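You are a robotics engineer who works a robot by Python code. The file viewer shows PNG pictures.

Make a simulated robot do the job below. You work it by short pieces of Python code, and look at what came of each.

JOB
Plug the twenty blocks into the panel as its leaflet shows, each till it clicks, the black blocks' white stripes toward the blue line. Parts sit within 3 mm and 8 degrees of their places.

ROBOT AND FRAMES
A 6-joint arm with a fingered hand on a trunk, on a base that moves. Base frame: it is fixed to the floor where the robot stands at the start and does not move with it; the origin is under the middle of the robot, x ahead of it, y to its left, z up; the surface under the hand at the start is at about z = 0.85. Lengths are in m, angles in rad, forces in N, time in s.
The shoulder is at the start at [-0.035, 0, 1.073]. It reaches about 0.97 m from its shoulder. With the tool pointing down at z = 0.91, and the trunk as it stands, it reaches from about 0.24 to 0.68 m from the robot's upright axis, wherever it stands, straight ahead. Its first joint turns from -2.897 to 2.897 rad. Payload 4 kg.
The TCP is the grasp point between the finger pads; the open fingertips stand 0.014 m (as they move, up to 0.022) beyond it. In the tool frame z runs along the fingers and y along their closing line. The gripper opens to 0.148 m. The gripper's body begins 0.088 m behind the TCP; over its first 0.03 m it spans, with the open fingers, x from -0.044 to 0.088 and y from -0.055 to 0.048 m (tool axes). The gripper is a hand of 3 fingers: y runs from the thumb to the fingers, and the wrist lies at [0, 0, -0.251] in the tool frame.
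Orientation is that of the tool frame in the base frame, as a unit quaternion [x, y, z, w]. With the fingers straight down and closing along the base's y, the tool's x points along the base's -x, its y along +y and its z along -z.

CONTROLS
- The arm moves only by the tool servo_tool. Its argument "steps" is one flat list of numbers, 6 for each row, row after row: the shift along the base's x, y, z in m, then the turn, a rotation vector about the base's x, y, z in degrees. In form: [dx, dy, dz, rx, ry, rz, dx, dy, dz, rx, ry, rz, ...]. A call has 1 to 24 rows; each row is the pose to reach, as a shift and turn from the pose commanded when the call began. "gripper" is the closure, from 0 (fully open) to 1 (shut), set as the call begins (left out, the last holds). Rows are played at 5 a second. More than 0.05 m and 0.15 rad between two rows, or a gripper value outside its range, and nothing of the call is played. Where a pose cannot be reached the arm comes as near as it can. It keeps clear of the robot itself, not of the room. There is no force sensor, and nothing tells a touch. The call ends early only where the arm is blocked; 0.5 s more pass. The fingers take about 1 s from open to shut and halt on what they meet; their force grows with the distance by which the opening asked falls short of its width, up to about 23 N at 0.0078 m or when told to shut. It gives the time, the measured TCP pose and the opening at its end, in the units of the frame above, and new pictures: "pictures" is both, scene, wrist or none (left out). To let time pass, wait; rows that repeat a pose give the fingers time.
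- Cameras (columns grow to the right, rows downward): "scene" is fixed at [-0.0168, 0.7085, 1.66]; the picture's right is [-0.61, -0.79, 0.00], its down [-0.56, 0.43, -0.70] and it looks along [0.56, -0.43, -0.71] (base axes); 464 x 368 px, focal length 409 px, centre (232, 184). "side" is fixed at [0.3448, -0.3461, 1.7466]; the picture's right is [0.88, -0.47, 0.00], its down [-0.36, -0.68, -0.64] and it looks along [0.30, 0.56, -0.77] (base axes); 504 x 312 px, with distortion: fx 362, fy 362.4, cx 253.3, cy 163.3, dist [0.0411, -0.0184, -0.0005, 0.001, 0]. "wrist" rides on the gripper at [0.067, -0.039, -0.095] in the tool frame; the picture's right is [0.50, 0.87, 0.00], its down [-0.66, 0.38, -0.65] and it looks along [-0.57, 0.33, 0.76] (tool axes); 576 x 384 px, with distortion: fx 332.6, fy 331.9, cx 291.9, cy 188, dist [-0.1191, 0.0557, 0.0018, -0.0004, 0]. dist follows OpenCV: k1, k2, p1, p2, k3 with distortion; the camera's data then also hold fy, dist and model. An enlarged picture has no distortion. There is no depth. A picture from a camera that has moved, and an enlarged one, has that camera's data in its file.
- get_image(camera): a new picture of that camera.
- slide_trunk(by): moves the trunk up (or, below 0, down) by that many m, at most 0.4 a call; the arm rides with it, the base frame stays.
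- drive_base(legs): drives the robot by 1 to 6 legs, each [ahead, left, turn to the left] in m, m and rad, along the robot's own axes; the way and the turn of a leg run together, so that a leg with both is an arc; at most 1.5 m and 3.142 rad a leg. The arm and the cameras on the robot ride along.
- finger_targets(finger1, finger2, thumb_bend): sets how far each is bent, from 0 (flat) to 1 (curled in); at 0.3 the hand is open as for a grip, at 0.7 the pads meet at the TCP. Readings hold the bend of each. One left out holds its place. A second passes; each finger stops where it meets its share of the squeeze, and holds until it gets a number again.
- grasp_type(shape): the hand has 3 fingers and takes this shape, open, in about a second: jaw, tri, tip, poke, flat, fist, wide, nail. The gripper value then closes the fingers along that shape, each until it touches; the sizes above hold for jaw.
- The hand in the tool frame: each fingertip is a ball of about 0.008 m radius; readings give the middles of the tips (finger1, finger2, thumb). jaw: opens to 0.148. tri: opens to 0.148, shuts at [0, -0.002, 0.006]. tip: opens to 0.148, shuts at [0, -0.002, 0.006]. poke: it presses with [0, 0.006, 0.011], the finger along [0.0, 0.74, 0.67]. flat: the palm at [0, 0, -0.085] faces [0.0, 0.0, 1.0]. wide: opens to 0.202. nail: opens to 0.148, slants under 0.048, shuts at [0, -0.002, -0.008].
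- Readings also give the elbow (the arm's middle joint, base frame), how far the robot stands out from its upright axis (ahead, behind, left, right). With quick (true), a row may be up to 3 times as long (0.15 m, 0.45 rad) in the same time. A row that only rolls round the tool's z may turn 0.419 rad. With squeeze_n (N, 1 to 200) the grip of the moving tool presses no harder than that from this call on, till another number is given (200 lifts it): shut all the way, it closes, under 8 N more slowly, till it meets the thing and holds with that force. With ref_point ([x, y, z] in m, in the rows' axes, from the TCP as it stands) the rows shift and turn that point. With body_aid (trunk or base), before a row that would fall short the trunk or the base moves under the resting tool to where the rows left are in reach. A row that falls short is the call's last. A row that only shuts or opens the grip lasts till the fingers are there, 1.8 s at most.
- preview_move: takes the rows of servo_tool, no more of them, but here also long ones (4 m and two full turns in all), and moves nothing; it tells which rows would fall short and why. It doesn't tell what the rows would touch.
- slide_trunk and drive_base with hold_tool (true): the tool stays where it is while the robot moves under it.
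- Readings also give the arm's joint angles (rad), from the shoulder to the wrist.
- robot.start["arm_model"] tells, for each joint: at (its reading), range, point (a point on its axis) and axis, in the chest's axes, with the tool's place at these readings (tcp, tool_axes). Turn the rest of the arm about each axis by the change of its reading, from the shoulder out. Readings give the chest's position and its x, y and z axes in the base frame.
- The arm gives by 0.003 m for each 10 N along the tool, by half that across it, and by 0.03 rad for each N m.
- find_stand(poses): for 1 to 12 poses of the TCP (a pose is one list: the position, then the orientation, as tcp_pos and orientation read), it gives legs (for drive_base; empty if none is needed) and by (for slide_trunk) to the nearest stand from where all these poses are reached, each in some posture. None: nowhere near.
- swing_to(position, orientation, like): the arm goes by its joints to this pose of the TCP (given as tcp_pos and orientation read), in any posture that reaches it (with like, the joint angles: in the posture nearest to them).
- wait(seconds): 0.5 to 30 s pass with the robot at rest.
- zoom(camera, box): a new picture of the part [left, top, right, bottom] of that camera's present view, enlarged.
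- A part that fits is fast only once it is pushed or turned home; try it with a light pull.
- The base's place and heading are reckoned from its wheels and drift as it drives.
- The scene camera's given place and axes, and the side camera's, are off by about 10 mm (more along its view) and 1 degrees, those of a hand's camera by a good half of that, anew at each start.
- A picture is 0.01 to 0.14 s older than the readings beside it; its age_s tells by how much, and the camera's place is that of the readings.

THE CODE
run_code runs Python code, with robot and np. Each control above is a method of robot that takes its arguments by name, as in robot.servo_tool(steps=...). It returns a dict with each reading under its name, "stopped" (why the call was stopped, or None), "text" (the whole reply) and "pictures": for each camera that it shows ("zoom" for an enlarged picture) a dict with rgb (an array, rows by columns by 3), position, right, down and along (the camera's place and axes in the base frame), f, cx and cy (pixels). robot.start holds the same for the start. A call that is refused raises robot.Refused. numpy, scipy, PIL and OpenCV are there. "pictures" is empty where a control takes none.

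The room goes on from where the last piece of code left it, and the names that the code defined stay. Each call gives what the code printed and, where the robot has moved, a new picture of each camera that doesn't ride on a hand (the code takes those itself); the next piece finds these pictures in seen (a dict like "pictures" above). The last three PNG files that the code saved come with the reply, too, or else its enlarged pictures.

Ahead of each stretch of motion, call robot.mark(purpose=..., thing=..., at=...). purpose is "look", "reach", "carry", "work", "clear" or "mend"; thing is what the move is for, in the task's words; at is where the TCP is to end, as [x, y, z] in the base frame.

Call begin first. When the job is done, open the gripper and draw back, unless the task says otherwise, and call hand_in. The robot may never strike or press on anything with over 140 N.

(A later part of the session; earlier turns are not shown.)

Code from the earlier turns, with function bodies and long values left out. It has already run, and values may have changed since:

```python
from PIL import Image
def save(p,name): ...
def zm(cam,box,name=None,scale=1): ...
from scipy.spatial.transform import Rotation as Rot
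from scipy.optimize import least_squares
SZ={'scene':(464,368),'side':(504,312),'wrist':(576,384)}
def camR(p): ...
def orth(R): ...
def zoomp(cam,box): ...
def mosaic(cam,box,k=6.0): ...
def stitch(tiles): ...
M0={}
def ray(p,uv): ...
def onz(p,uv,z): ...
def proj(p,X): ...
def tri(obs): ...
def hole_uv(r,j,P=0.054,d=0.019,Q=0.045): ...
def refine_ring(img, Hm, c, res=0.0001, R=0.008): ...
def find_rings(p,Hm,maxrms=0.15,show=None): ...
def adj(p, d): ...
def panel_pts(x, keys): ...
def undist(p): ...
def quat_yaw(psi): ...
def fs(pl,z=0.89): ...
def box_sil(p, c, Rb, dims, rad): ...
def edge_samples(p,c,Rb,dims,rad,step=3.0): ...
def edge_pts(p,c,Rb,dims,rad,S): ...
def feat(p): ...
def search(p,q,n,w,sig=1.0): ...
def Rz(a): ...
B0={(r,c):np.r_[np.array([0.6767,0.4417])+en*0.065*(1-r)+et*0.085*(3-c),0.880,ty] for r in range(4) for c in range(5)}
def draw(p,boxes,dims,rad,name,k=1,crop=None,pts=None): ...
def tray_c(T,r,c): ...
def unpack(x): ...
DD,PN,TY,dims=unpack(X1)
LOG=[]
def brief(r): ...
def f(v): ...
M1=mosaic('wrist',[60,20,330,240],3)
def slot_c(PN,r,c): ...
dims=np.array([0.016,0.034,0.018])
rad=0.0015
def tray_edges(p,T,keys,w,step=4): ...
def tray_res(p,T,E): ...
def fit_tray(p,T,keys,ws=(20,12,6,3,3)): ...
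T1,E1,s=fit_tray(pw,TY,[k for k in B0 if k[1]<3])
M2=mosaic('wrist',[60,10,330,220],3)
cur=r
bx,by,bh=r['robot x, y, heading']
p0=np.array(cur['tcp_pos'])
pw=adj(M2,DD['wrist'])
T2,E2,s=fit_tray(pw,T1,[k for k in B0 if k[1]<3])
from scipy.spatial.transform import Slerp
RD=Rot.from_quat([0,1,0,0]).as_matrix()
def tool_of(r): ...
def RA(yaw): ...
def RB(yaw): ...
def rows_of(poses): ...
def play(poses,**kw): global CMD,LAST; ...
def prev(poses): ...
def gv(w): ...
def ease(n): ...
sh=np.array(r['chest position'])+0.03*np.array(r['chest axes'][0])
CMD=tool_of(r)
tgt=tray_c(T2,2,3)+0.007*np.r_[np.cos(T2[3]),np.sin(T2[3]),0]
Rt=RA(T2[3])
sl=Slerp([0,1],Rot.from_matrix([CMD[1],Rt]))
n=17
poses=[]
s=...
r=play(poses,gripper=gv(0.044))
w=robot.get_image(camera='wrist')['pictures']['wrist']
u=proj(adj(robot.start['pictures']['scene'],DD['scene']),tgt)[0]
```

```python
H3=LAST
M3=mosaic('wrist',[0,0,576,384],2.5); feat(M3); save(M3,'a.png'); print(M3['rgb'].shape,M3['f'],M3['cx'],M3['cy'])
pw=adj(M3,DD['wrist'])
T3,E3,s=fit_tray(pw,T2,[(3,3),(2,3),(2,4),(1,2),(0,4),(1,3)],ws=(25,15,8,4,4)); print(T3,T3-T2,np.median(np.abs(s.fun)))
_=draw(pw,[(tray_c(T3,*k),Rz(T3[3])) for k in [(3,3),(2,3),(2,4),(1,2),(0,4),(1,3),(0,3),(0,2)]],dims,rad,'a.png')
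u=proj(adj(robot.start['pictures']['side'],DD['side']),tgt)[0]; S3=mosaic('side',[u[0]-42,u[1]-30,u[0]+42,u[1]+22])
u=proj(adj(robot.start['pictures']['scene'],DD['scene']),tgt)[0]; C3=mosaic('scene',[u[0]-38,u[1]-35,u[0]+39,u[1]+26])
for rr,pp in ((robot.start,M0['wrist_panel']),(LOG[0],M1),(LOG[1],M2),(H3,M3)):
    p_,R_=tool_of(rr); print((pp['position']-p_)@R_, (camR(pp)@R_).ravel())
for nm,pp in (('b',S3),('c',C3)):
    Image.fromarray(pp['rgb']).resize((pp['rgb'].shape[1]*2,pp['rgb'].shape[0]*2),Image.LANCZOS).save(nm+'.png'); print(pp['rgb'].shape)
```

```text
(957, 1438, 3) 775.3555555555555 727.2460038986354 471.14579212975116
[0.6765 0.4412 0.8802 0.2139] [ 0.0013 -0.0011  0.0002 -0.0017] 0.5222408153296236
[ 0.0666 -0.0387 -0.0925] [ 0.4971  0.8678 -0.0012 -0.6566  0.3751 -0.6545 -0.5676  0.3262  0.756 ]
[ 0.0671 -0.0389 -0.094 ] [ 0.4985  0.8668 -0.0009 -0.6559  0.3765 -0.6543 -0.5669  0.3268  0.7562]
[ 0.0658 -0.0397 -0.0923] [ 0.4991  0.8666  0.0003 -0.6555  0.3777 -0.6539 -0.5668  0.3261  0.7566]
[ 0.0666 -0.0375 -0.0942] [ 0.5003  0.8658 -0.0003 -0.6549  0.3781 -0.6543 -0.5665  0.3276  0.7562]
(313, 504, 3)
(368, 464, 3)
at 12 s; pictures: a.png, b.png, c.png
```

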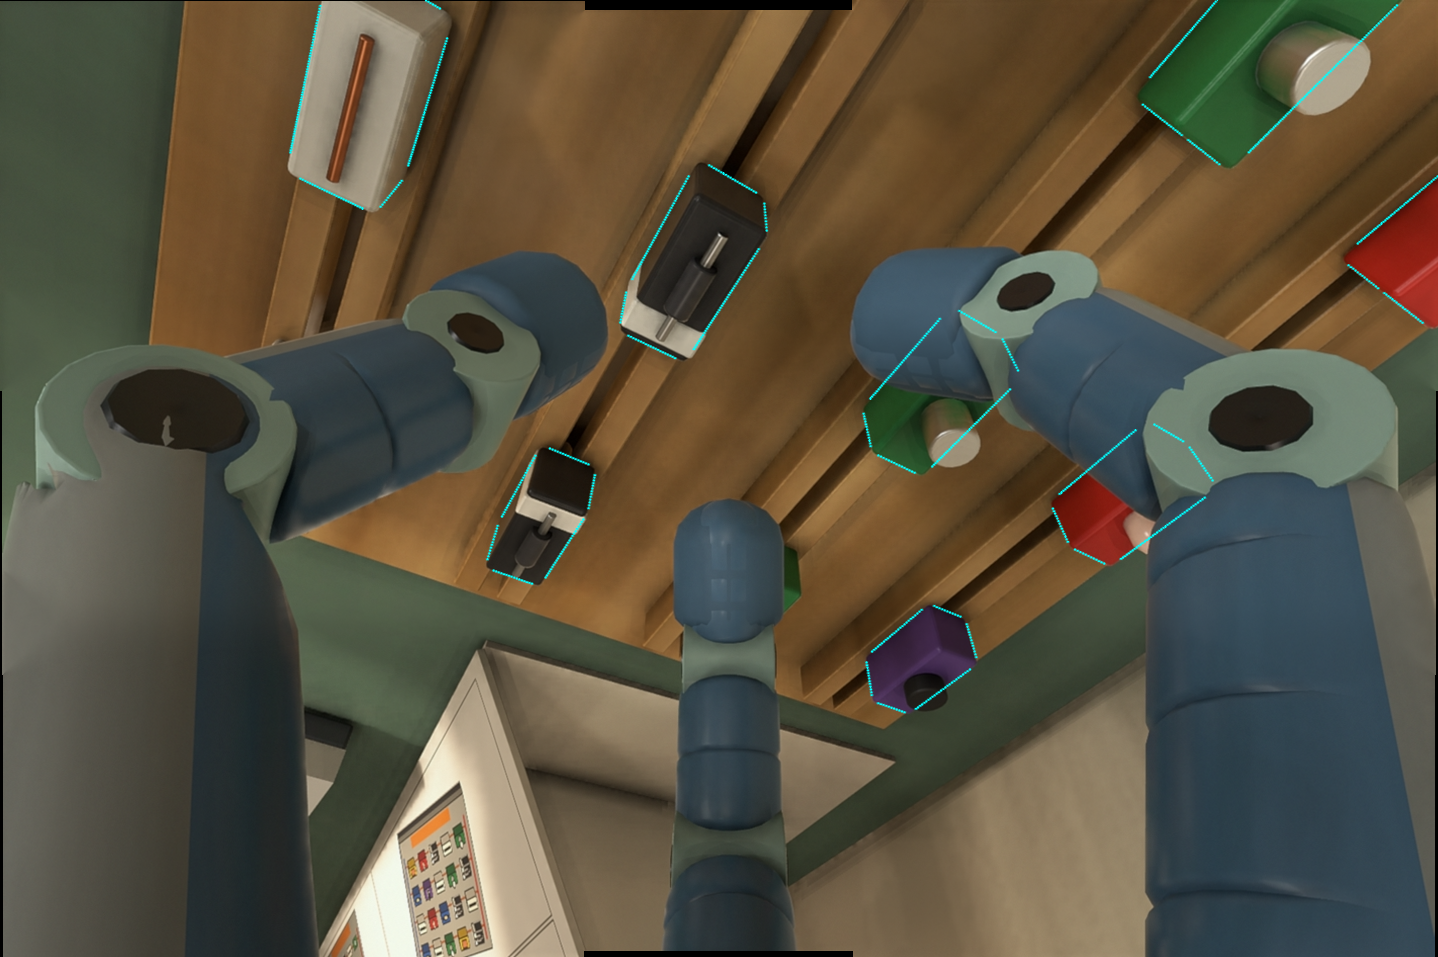

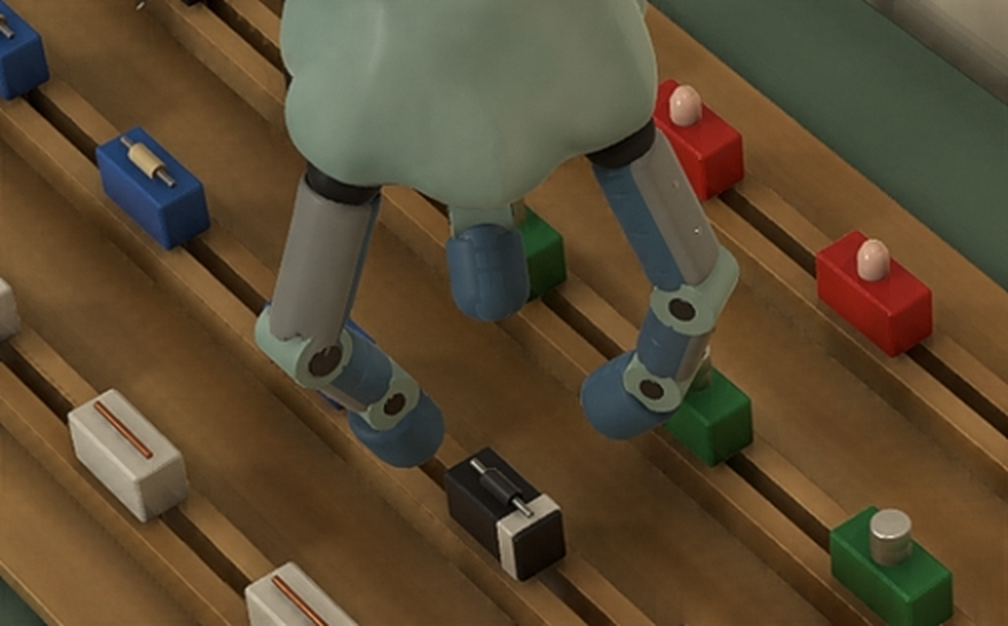

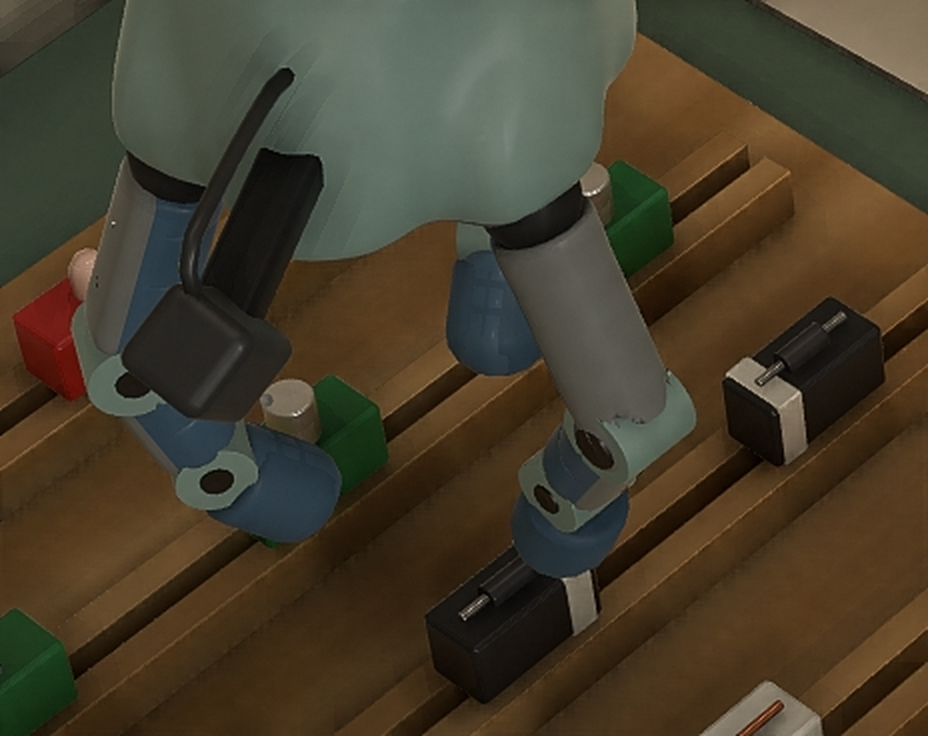

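```python
def cam6(p,T,keys,ws=(8,4,3,3),d0=None,prior=1e-3):
    d=np.zeros(6) if d0 is None else d0
    for w in ws:
        E=tray_edges(adj(p,d),T,keys,w)
        s=least_squares(lambda y:np.r_[tray_res(adj(p,y),T,E),y*prior],d,x_scale=0.001,loss='cauchy',f_scale=w/5); d=s.x
    return adj(p,d),d,s
def shift_cam(p,Tfrom,Tto):
    R=Rz(Tto[3]-Tfrom[3]); q=dict(p); q['position']=R@(p['position']-Tfrom[:3])+Tto[:3]
    for k in('right','down','along'): q[k]=R@p[k]
    return q
pw3=shift_cam(adj(M3,DD['wrist']),T3,TY)
pw3,d,s=cam6(pw3,TY,[(3,3),(2,3),(2,4),(1,2),(0,4),(1,3),(0,3)]); print(d,np.median(np.abs(s.fun)))
ps3=adj(S3,DD['side']); pc3=adj(C3,DD['scene'])
p_,R_=tool_of(H3); Rw=Rz(TY[3]-T3[3]); pT=Rw@(p_-T3[:3])+TY[:3]; RT=Rw@R_
def totool(X): return (X-pT)@RT
h=lambda u:(u[0]/2-.25,u[1]/2-.25)
for nm,obs in {'thJ2':[(pw3,(175,410)),(pc3,h((592,447)))],'thJ3':[(pw3,(475,332)),(pc3,h((546,498)))],'f1J2':[(pw3,(1261,418)),(pc3,h((131,385)))],'f1J3':[(pw3,(1026,291)),(pc3,h((216,481)))]}.items():
    X=tri(obs); print(nm,totool(X),[np.round(proj(p,X)[0]-uv,1) for p,uv in obs])
sil={'th':[(pw3,[(432,285),(470,263),(520,252),(560,258),(590,283),(605,315),(604,345),(580,372),(540,402),(520,413)]),(pc3,[h(u) for u in[(513,520),(520,555),(545,575),(575,577),(605,562),(625,530)]]),(ps3,[h(u) for u in[(350,420),(362,448),(390,465),(420,464),(440,445),(443,420),(432,398)]])],
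'f1':[(pw3,[(1015,250),(960,248),(910,250),(875,266),(855,300),(852,335),(868,368),(900,385),(950,395),(985,398)]),(pc3,[h(u) for u in[(210,518),(250,535),(290,543),(322,528),(340,490),(330,455),(295,437),(250,422)]]),(ps3,[h(u) for u in[(448,245),(450,285),(462,310),(488,321),(515,312),(528,285),(525,245)]])],
'f2':[(pw3,[(728,500),(695,510),(676,540),(673,580),(678,615),(782,600),(783,550),(770,515)]),(pc3,[h(u) for u in[(455,265),(447,310),(450,345),(470,370),(500,376),(530,365)]]),(ps3,[h(u) for u in[(630,350),(600,368),(583,390),(585,420),(605,437),(635,437),(668,420)]])]}
ft=dict(zip(['f1','f2','th'],np.array(H3['fingertips'])))
for k in sil:
    def f(y):
        a=y[:3]; dv=y[3:6]/np.linalg.norm(y[3:6]); out=[]
        ss=np.linspace(0,0.02,21); C=pT+(a+ss[:,None]*dv)@RT.T; rr=y[6]+y[7]*ss/0.02
        for p,us in sil[k]:
            for u in us:
                d_=ray(p,u); v=C-p['position']; out.append(np.min(np.linalg.norm(np.cross(v,d_),axis=1)-rr))
        return np.r_[np.array(out)*1000,(np.linalg.norm(y[3:6])-1)]
    rd=ft[k]*[1,1,0]; rd/=np.linalg.norm(rd)
    s=least_squares(f,np.r_[ft[k],rd*.6+[0,0,-.8],0.009,0.001],x_scale=[.001]*3+[.1]*3+[.001]*2); print(k,ft[k],s.x,np.abs(s.fun).max(), np.degrees(np.arccos(-s.x[5]/np.linalg.norm(s.x[3:6]))))
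print('cam in tool',totool(pw3['position']))
```

```text
[-0.0001  0.0001  0.0001  0.0008  0.0002  0.0004] 0.5036881240061788
thJ2 [ 0.0097 -0.0551 -0.0428] [array([-0. ,  0.2]), array([-0.,  0.])]
thJ3 [ 0.0085 -0.0368 -0.0141] [array([-0.1,  0.4]), array([-0.1,  0.1])]
f1J2 [ 0.0533  0.0245 -0.0404] [array([-0.4, -2.4]), array([-0. , -0.6])]
f1J3 [ 0.044   0.0186 -0.0092] [array([0.4, 0. ]), array([0.1, 0. ])]
th [ 0.0003 -0.0293  0.0058] [ 0.     -0.0309  0.0048  0.2378 -0.2905 -0.9439  0.0108 -0.002 ] 0.850565056568383 21.688355826851197
f1 [0.0259 0.015  0.0056] [ 0.0291  0.0188  0.006   0.6156  0.4544 -0.6439  0.0104 -0.0006] 0.44014784626648584 49.9192214832511
f2 [-0.0258  0.015   0.0062] [-0.0286  0.0195  0.0061 -0.6092  0.3918 -0.6895  0.0105 -0.0008] 0.8356679095759163 46.41227924752491
cam in tool [ 0.0653 -0.0356 -0.0932]
at 12 s; pictures: none, as the robot has not moved
```

```python
HE_p=totool(pw3['position'])-np.array([0.0001,0.0017,-0.0003]); HE_R=orth(camR(pw3)@RT)
print(HE_p,HE_R)
def wcam(p,pose=None):
    P,R=pose if pose is not None else CMD
    q=dict(p); q['position']=P+R@HE_p; q['right'],q['down'],q['along']=HE_R@R.T; return q
TC,E,s=fit_tray(wcam(M3),T3,[(3,3),(2,3),(2,4),(1,2),(0,4),(1,3),(0,3)],ws=(12,6,3,3)); print(TC,np.median(np.abs(s.fun)))
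GY,GZ=0.0054,0.011
def grasp_pose(T,r_,c_):
    R=RA(T[3]); return tray_c(T,r_,c_)+R[:,1]*GY+[0,0,GZ],R
def line(a,b,n):
    sl=Slerp([0,1],Rot.from_matrix([a[1],b[1]]))
    return [(a[0]+(b[0]-a[0])*s,sl(s).as_matrix()) for s in ease(n)]
g=grasp_pose(TC,2,3); print(g[0],CMD[0])
poses=line(CMD,g,4)
poses=[(np.r_[g[0][:2],p[2]] if i>0 else p,R) for i,(p,R) in enumerate(poses)]
robot.mark(purpose='reach',thing='black block',at=g[0].tolist())
r=play(poses); brief(r)
def wshot(name=None,k=2.5,c=(292,188)):
    w,h_=576/k,384/k
    p=zoomp('wrist',[c[0]-w/2,c[1]-h_/2,c[0]+w/2,c[1]+h_/2]); p=dict(p); p['cx']-=.5; p['cy']-=.5
    if name: Image.fromarray(p['rgb']).resize((1152,768),Image.LANCZOS).save(name)
    return p
Wa=wshot('a.png',2)
draw(wcam(Wa),[(tray_c(TC,2,3),Rz(TC[3]))],dims,rad,'a.png',2)
def fshot(cam,X,name=None,k=6):
    u=proj(adj(robot.start['pictures'][cam],DD[cam]),X)[0]; W,H=SZ[cam]
    l=np.clip(u[0]-W/k/2,0,W-W/k); t=np.clip(u[1]-H/k/2,0,H-H/k)
    p=dict(zoomp(cam,[l,t,l+W/k,t+H/k])); p['cx']-=.5; p['cy']-=.5
    if name: Image.fromarray(p['rgb']).resize((W*2,H*2),Image.LANCZOS).save(name)
    return adj(p,DD[cam])
_=fshot('side',CMD[0],'b.png'); _=fshot('scene',CMD[0],'c.png')
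```

```text
[ 0.0652 -0.0373 -0.0929] [[ 0.5042  0.8636 -0.0012]
 [-0.646   0.3763 -0.6641]
 [-0.5731  0.3357  0.7476]]
[0.6765 0.4402 0.8805 0.217 ] 0.48777183659116413
[0.6183 0.4274 0.8915] [0.6185 0.4299 0.935 ]
t 12.8 stop None tcp [0.617, 0.427, 0.8893] q [0.628, 0.778, 0.0, 0.0] w 0.0448 bend [0.58, 0.58, 0.58]
at 13 s; pictures: scene, side, a.png, b.png, c.png
```

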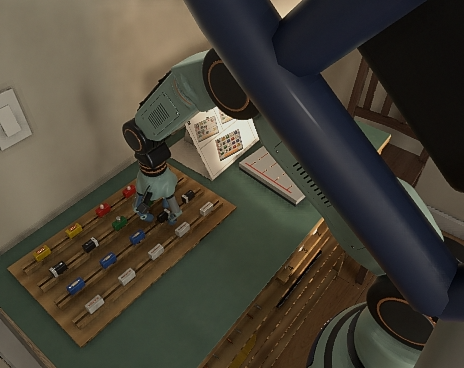

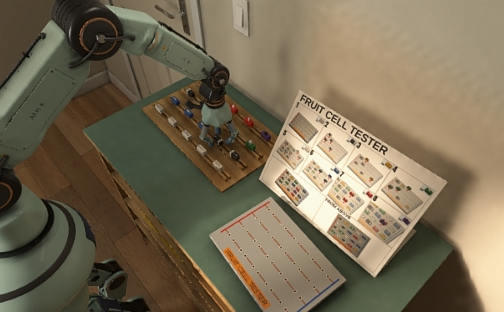

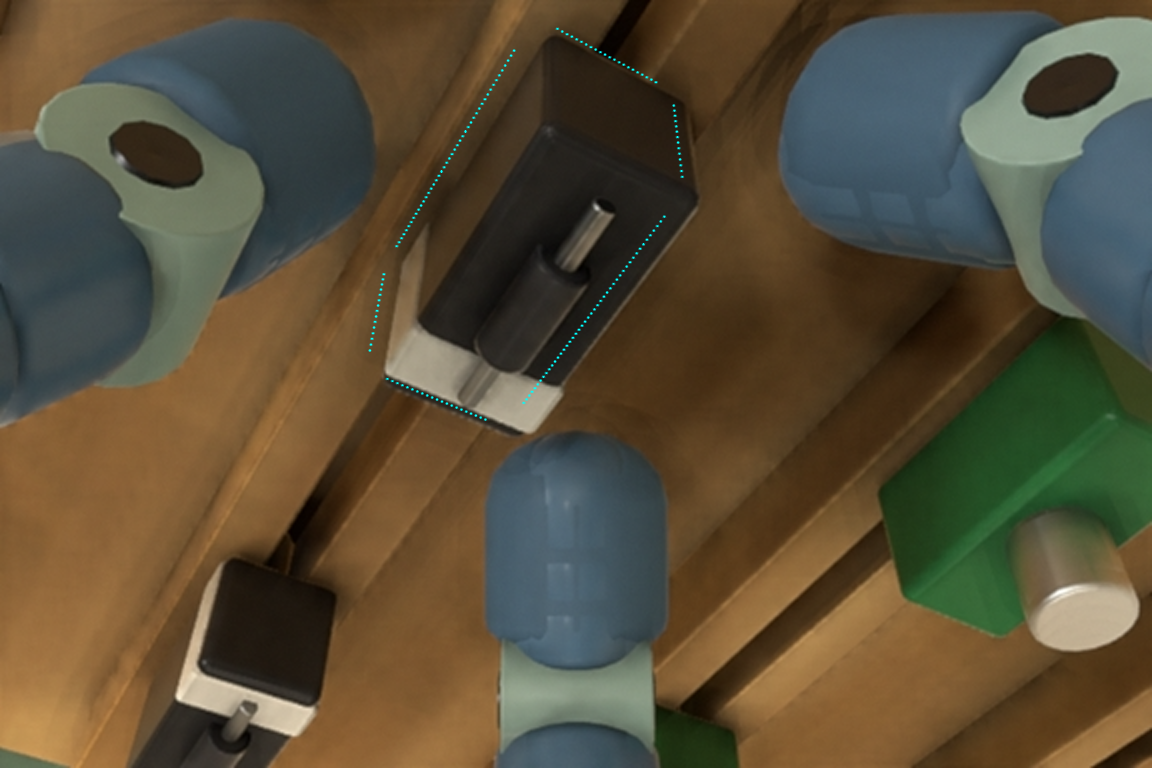

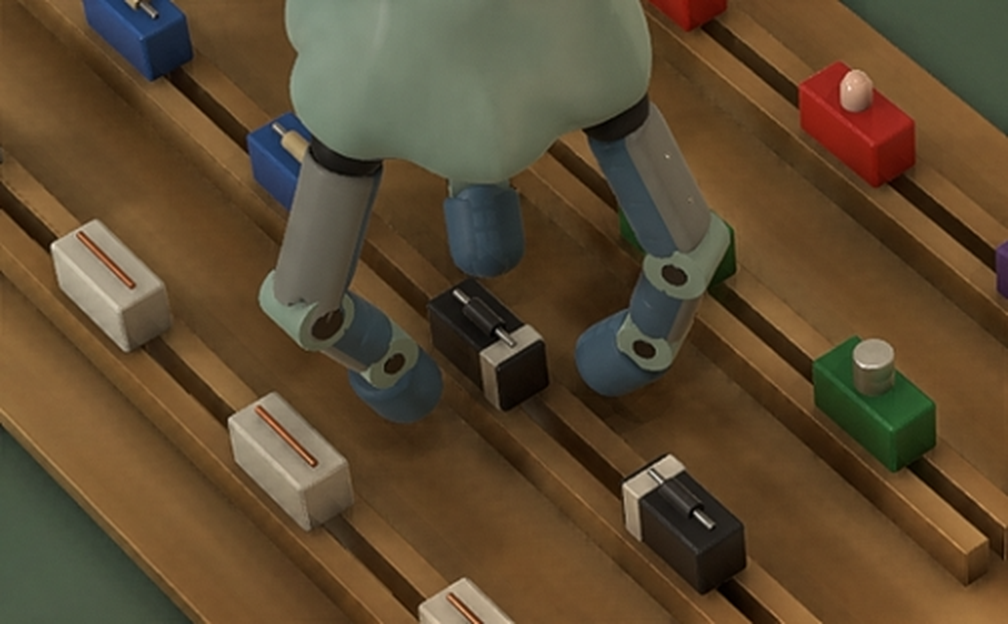

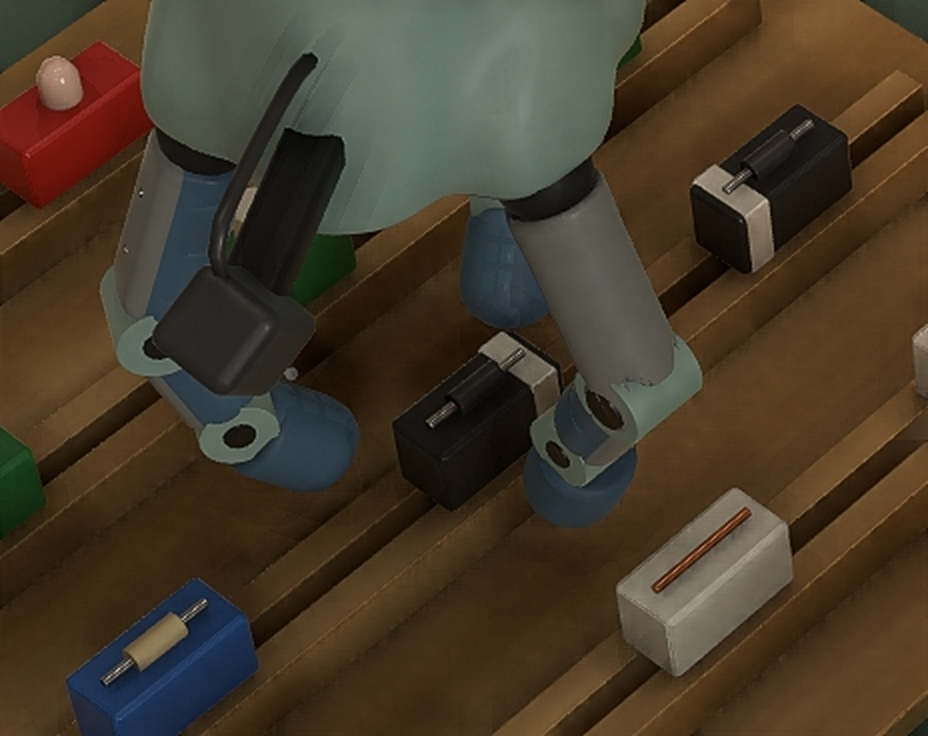

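```python
H4=LAST
M4=mosaic('wrist',[0,0,576,384],2.5); feat(M4)
p4=wcam(M4)
T4,E,s=fit_tray(p4,TC,[(3,4),(2,3),(2,4),(1,3),(1,4),(0,4)],ws=(25,15,8,4,3)); print(T4,T4-TC,np.median(np.abs(s.fun)))
p4b,d,s=cam6(p4,T4,[(3,4),(2,3),(2,4),(1,3),(1,4),(0,4)]); print(d,np.median(np.abs(s.fun)))
_=draw(p4b,[(tray_c(T4,*k),Rz(T4[3])) for k in [(3,4),(2,3),(2,4),(1,3),(1,4),(0,4)]],dims,rad,'a.png')
print('block in tool',(tray_c(T4,2,3)-CMD[0])@CMD[1])
print(M4['position']-M3['position'],np.array(H4['tcp_pos'])-H3['tcp_pos'],CMD[0]-tgt); print(H4['text'])
AM=robot.start['arm_model']
def fk(r):
    q=np.array(r['joint angles']); P=np.array(AM['tcp']); R=orth(np.array(AM['tool_axes']).T)
    for i in range(6,-1,-1):
        ax=np.array(AM['axis'][i])
        if not ax.any(): continue
        Q=Rot.from_rotvec(ax/np.linalg.norm(ax)*(q[i]-AM['at'][i])).as_matrix(); o=np.array(AM['point'][i])
        P=Q@(P-o)+o; R=Q@R
    C=orth(np.array(r['chest axes']).T)
    return C@P+r['chest position'],C@R,P
for rr in [robot.start]+LOG: print(fk(rr)[0],rr['tcp_pos'],rr['chest position'])
```

```text
[0.6781 0.4407 0.8818 0.2173] [0.0016 0.0005 0.0013 0.0003] 0.7289027983852839
[ 0.0005  0.0003 -0.0003  0.0021 -0.0037 -0.0023] 0.7001828975871882
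block in tool [ 0.0002 -0.0037  0.0097]
[-0.0013 -0.0036 -0.0441] [ 0.0001 -0.0037 -0.0451] [-0.0003 -0.0026 -0.0435]
time_s: 12.8
tcp_pos: [0.617, 0.427, 0.8893]
orientation: [0.628, 0.778, 0.0, 0.0]
width: 0.0448
shape: jaw
bend: [0.58, 0.58, 0.58]
fingertips: [[0.0259, 0.015, 0.0056], [-0.0258, 0.015, 0.0062], [0.0003, -0.0293, 0.0058]]
joint angles: [0.03, 0.771, 0.0, 1.548, 0.005, 0.733, -0.01]
elbow: [0.364, 0.3732, 1.3726]
joints allow a turn about the tool's z of: [2.967, -2.967]
trunk travel left (down, up): [-0.305, 0.012]
robot x, y, heading: [0.071, 0.3124, 0.24]
stands out: [0.604, 0.26, 0.332, 0.26]
chest position: [0.0309, 0.3043, 1.1606]
chest axes: [[0.968, 0.2339, -0.0908], [-0.2349, 0.972, 0.0], [0.0882, 0.0213, 0.9959]]
[0.3944 0.1949 1.1288] [0.3944, 0.1947, 1.129] [-0.065, 0.0011, 1.0786]
[0.3904 0.5892 1.1278] [0.3893, 0.5898, 1.128] [-0.0107, 0.2929, 1.0776]
[0.4115 0.5946 1.1276] [0.4103, 0.5953, 1.129] [0.0105, 0.2983, 1.0774]
[0.4136 0.5953 1.1283] [0.4124, 0.5944, 1.1285] [0.0336, 0.3043, 1.1619]
[0.6171 0.4308 0.9354] [0.6169, 0.4307, 0.9344] [0.0308, 0.3043, 1.1606]
[0.6156 0.4282 0.8904] [0.617, 0.427, 0.8893] [0.0309, 0.3043, 1.1606]
at 13 s; pictures: a.png
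```

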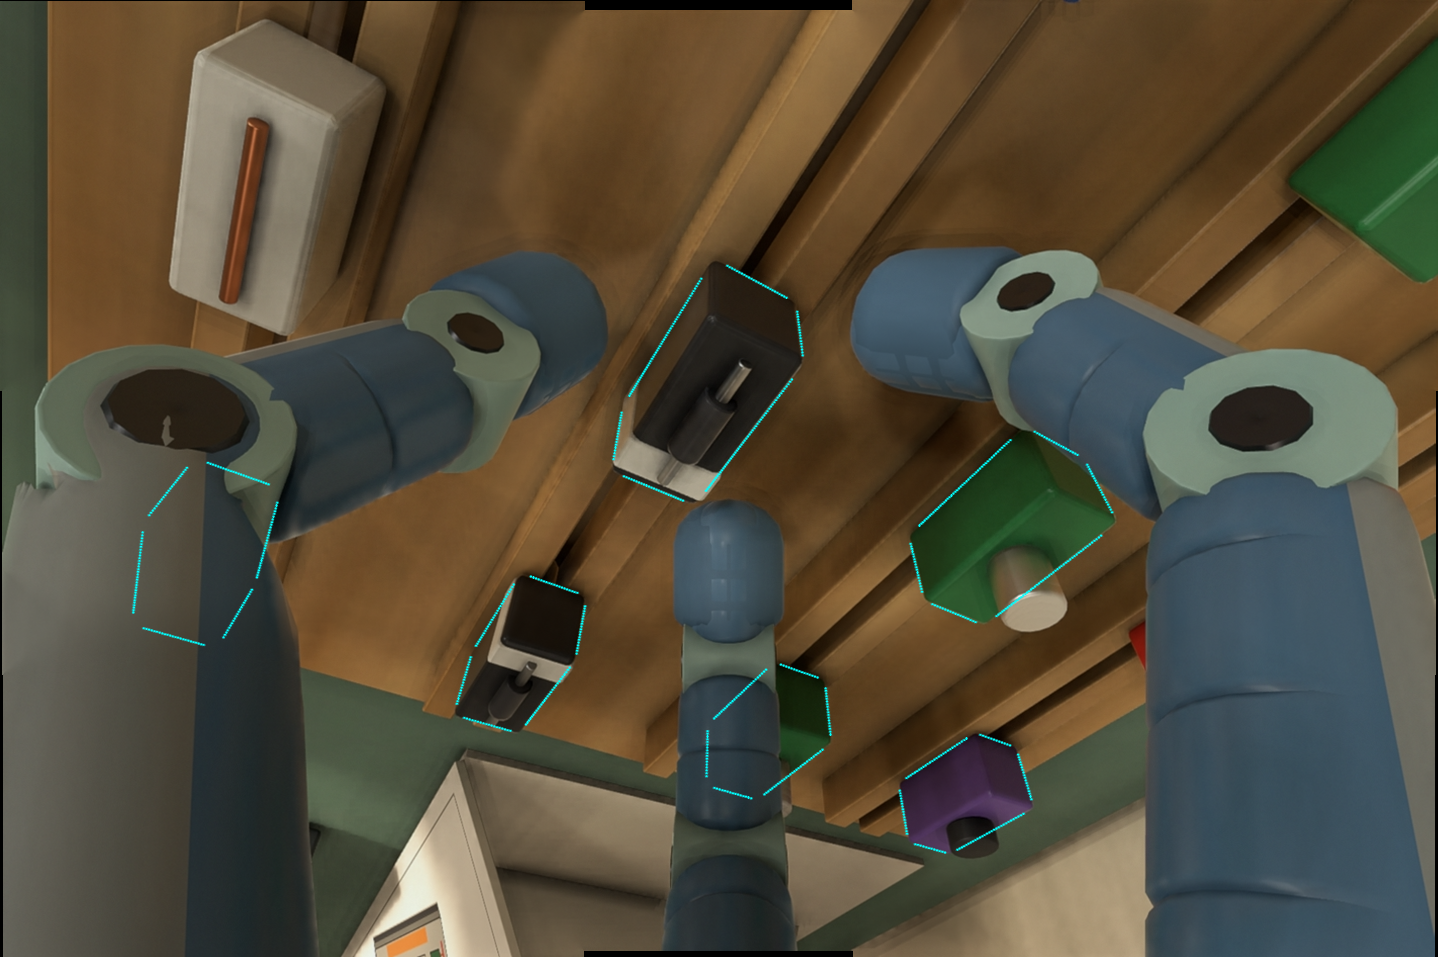

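```python
g=(CMD[0]+CMD[1][:,1]*0.0015+[0,0,0.0005],CMD[1])
robot.mark(purpose='reach',thing='black block',at=g[0].tolist())
r=play([g,g,g],gripper=1.0,squeeze_n=200); print(r['text']); print(fk(r)[0],CMD[0])
Wb=wshot('a.png',2.5)
_=fshot('side',CMD[0],'b.png'); _=fshot('scene',CMD[0],'c.png')
```

```text
time_s: 13.9
tcp_pos: [0.6193, 0.4265, 0.8911]
orientation: [0.628, 0.778, 0.0, 0.0]
width: 0.0226
shape: jaw
bend: [0.64, 0.64, 0.63]
fingertips: [[0.0155, 0.0089, 0.0062], [-0.0166, 0.0091, 0.0063], [0.0001, -0.0219, 0.0065]]
joint angles: [0.031, 0.773, 0.0, 1.539, 0.005, 0.738, -0.012]
elbow: [0.3638, 0.3755, 1.3711]
joints allow a turn about the tool's z of: [2.967, -2.967]
trunk travel left (down, up): [-0.305, 0.012]
robot x, y, heading: [0.071, 0.3124, 0.24]
stands out: [0.606, 0.26, 0.332, 0.26]
chest position: [0.0309, 0.3043, 1.1606]
chest axes: [[0.968, 0.2339, -0.0909], [-0.2349, 0.972, 0.0], [0.0883, 0.0213, 0.9959]]
[0.6182 0.4282 0.8915] [0.6197 0.4277 0.892 ]
at 14 s; pictures: scene, side, a.png, b.png, c.png
```

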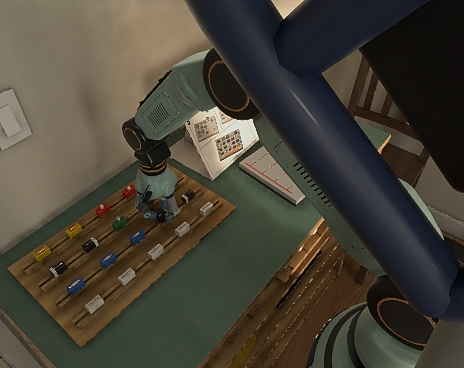

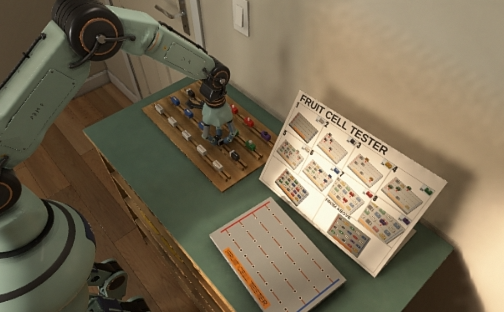

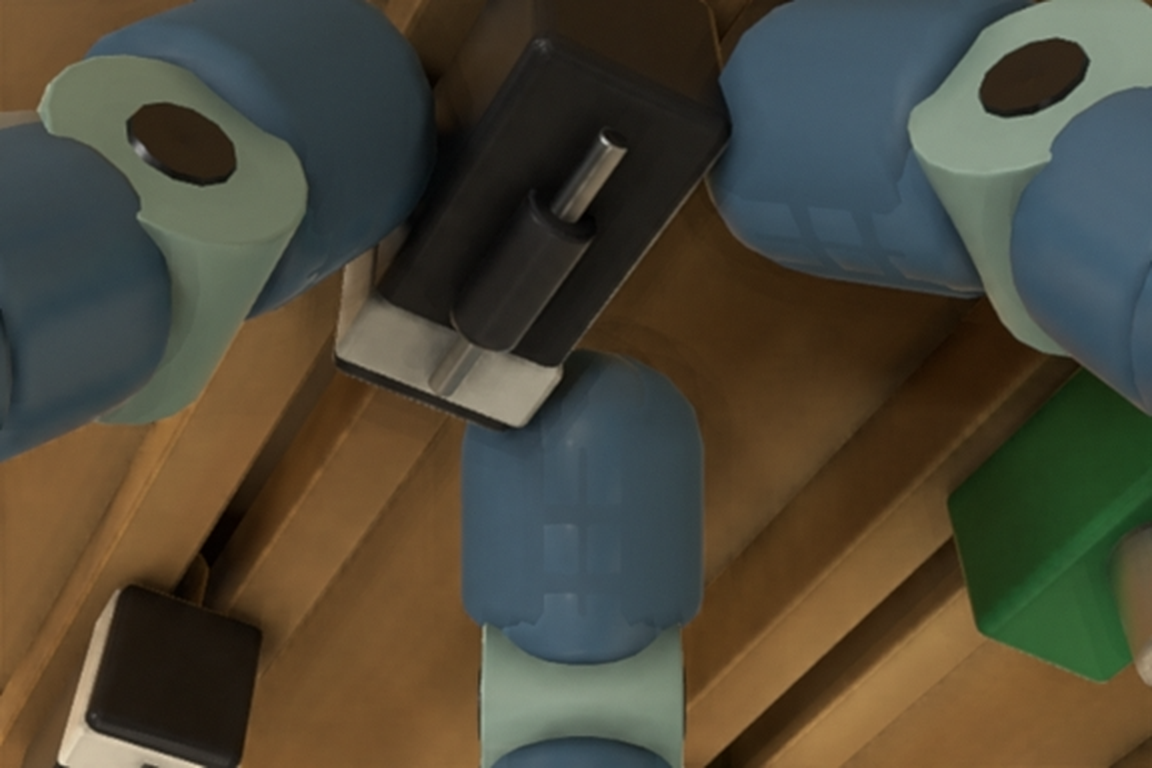

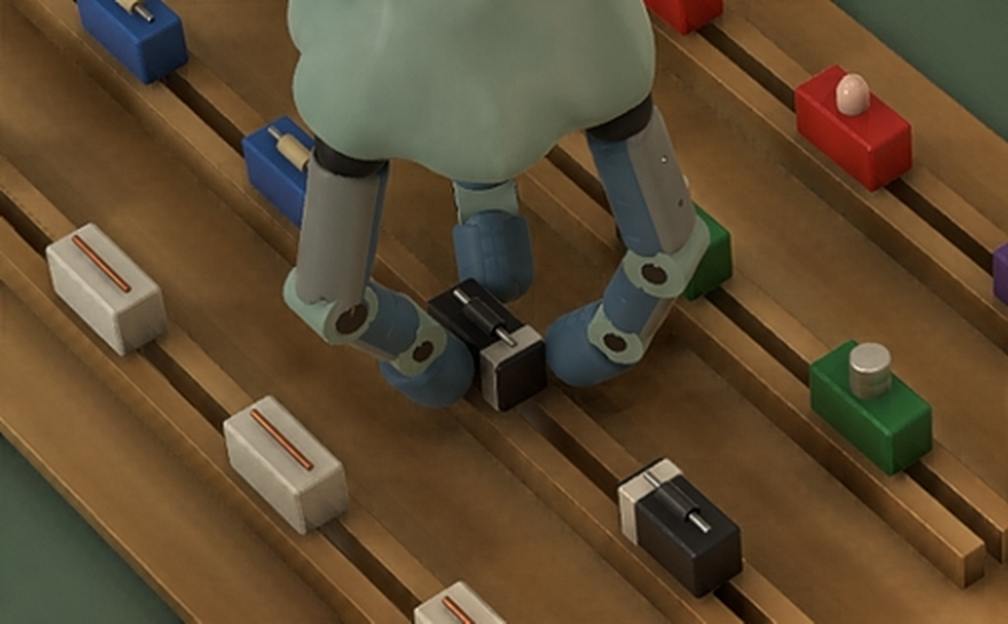

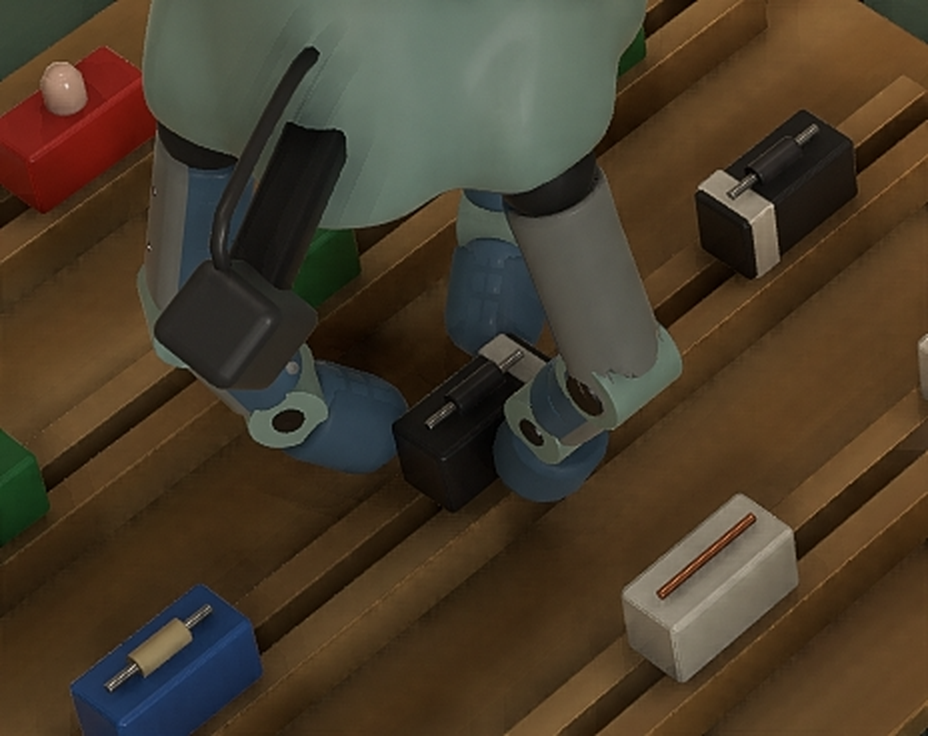

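```python
from scipy.interpolate import BSpline
def curve(ctrl,N=400):
    ctrl=np.array(ctrl,float); n=len(ctrl); k=min(3,n-1) if n>4 else min(2,n-1)
    d=np.r_[0,np.cumsum(np.linalg.norm(np.diff(ctrl,axis=0),axis=1)**0.5)]; d/=d[-1]
    kn=np.r_[[0]*(k+1),[d[j:j+k].mean() for j in range(1,n-k)],[1]*(k+1)]
    P=BSpline(kn,ctrl,k)(np.linspace(0,1,3000))
    s=np.r_[0,np.cumsum(np.linalg.norm(np.diff(P,axis=0),axis=1))]
    u=np.linspace(0,s[-1],N); return np.stack([np.interp(u,s,P[:,i]) for i in range(3)],1),u
def timed(ctrl,R0,R1,vmax=0.235,acc=0.45,rotvec=None,rot_span=(0.04,0.96),v_end=0.045,d_end=0.008,v_start=0.06,d_start=0.008):
    P,u=curve(ctrl); du=u[1]
    hs=np.r_[0,np.cumsum(np.linalg.norm(np.diff(P[:,:2],axis=0),axis=1))]; hs/=max(hs[-1],1e-9)
    w=np.clip((hs-rot_span[0])/(rot_span[1]-rot_span[0]),0,1); w=0.6*w+0.4*w*w*(3-2*w)
    rv=Rot.from_matrix(R1@R0.T).as_rotvec() if rotvec is None else None
    Rf=(lambda a:Rot.from_rotvec(rv*a).as_matrix()@R0) if rotvec is None else rotvec
    ang=np.linalg.norm(rv) if rotvec is None else rotvec.ang
    kap=np.linalg.norm(np.gradient(np.gradient(P,du,axis=0),du,axis=0),axis=1)
    v=np.minimum(vmax,np.sqrt(acc*1.3/np.maximum(kap,1e-6)))
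    v=np.minimum(v,0.70/np.maximum(np.gradient(w,du)*ang,1e-6))
    v[u<d_start]=np.minimum(v[u<d_start],v_start); v[u>u[-1]-d_end]=np.minimum(v[u>u[-1]-d_end],v_end)
    v[0]=v[-1]=0.01
    for i in range(1,len(v)): v[i]=min(v[i],np.sqrt(v[i-1]**2+2*acc*du))
    for i in range(len(v)-2,-1,-1): v[i]=min(v[i],np.sqrt(v[i+1]**2+2*acc*du))
    t=np.r_[0,np.cumsum(du/((v[1:]+v[:-1])/2))]; n=int(np.ceil(t[-1]/0.2))
    ts=np.linspace(0,t[-1],n+1)[1:]
    return [(np.array([np.interp(a,t,P[:,i]) for i in range(3)]),Rf(np.interp(a,t,w))) for a in ts]
def arc(a,b,zc=0.965,up=0.03,down=0.02,via=None,**kw):
    p,q=a[0],b[0]; dxy=(q-p)*[1,1,0]; L=np.linalg.norm(dxy); e=dxy/L
    c=[p,p+[0,0,up*0.6],np.r_[p[:2],max(zc-0.012,p[2]+up)]]
    if via is None: c+=[np.r_[(p+e*min(0.09,L/3))[:2],zc+0.004],np.r_[(q-e*min(0.09,L/3))[:2],zc+0.004]]
    else: c+=[np.r_[v[:2],zc+0.004] for v in via]
    c+=[np.r_[q[:2],max(zc-0.012,q[2]+down)],q+[0,0,down*0.6],q]
    return timed(c,a[1],b[1],**kw)
HSPH=[(np.array([0,0,z_]),r_) for z_,r_ in((-0.11,0.058),(-0.15,0.05),(-0.2,0.05),(-0.251,0.07))]+[(np.array([0.075,-0.043,-0.102]),0.025)]
for a_ in(30,150,270):
    e_=np.array([np.cos(np.radians(a_)),np.sin(np.radians(a_)),0])
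    HSPH+=[(e_*r_+[0,0,z_],0.013) for r_,z_ in((0.033,0.006),(0.048,-0.011),(0.06,-0.042),(0.05,-0.07))]
LF=np.array([[0.6653,0.2445,0.851],[0.8078,0.2833,1.114],[0.921,-0.124,1.112],[0.7734,-0.1646,0.85]])
g_=np.linspace(0,1,40); LFP=np.array([(LF[0]*(1-a)+LF[1]*a)*(1-b)+(LF[3]*(1-a)+LF[2]*a)*b for a in g_ for b in g_]+[LF[1]*(1-a)+np.array([0.83,0.29,0.85])*a for a in g_])
def leaf_clear(poses):
    return min(np.linalg.norm(LFP-(p+R@c),axis=1).min()-r_ for p,R in poses for c,r_ in HSPH)
def xf(X,Tf,Tt): return Rz(Tt[3]-Tf[3])@(X-Tf[:3])+Tt[:3]
TC=(TC+T4)/2
PC=np.r_[xf(PN[:3],TY,TC),PN[3]+TC[3]-TY[3],1,0.044]; print(PC)
R1=RA(PC[3]); hov=slot_c(PC,0,0)+R1[:,1]*GY+[0,0,0.022+0.0195]
poses=arc(CMD,(hov,R1)); print(len(poses),leaf_clear(poses),prev(poses)); print(np.array([p for p,_ in poses]))
```

```text
[ 0.5816 -0.0045  0.8781  0.1375  1.      0.044 ]
12 0.0536865066487935 every row is in reach
[[0.6197 0.4276 0.9011]
 [0.6199 0.4249 0.923 ]
 [0.6208 0.4081 0.9485]
 [0.6229 0.3707 0.9618]
 [0.6255 0.325  0.9667]
 [0.6281 0.2791 0.9682]
 [0.6307 0.2332 0.9676]
 [0.6333 0.1874 0.9644]
 [0.6357 0.1436 0.9568]
 [0.6372 0.1175 0.9426]
 [0.6375 0.1124 0.927 ]
 [0.6375 0.1123 0.9196]]
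at 14 s; pictures: scene, side
```

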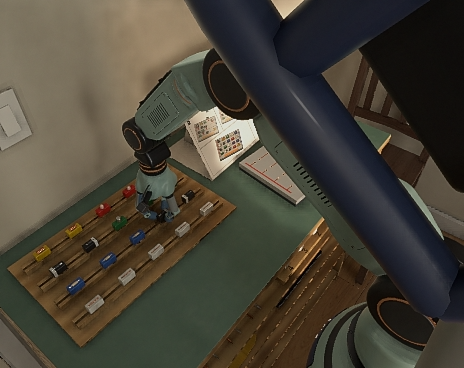

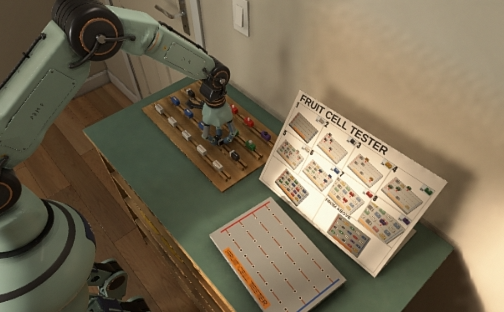

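```python
robot.mark(purpose='carry',thing='black block',at=hov.tolist())
r=play(poses); brief(r); print(r['fingertips'],fk(r)[0],CMD[0]); H5=r
M5=mosaic('wrist',[0,0,576,384],2.5); feat(M5); save(M5,'a.png')
S5=fshot('side',CMD[0]-[0,0,0.02],'b.png'); C5=fshot('scene',CMD[0]-[0,0,0.02],'c.png')
```

```text
t 16.8 stop None tcp [0.6366, 0.1123, 0.921] q [0.657, 0.754, -0.001, -0.001] w 0.0174 bend [0.72, 0.7, 0.63]
[[0.0029, 0.0063, 0.0033], [-0.0076, 0.0057, 0.0043], [0.0004, -0.0192, 0.0051]] [0.6368 0.113  0.9207] [0.6375 0.1123 0.9196]
at 17 s; pictures: scene, side, a.png, b.png, c.png
```

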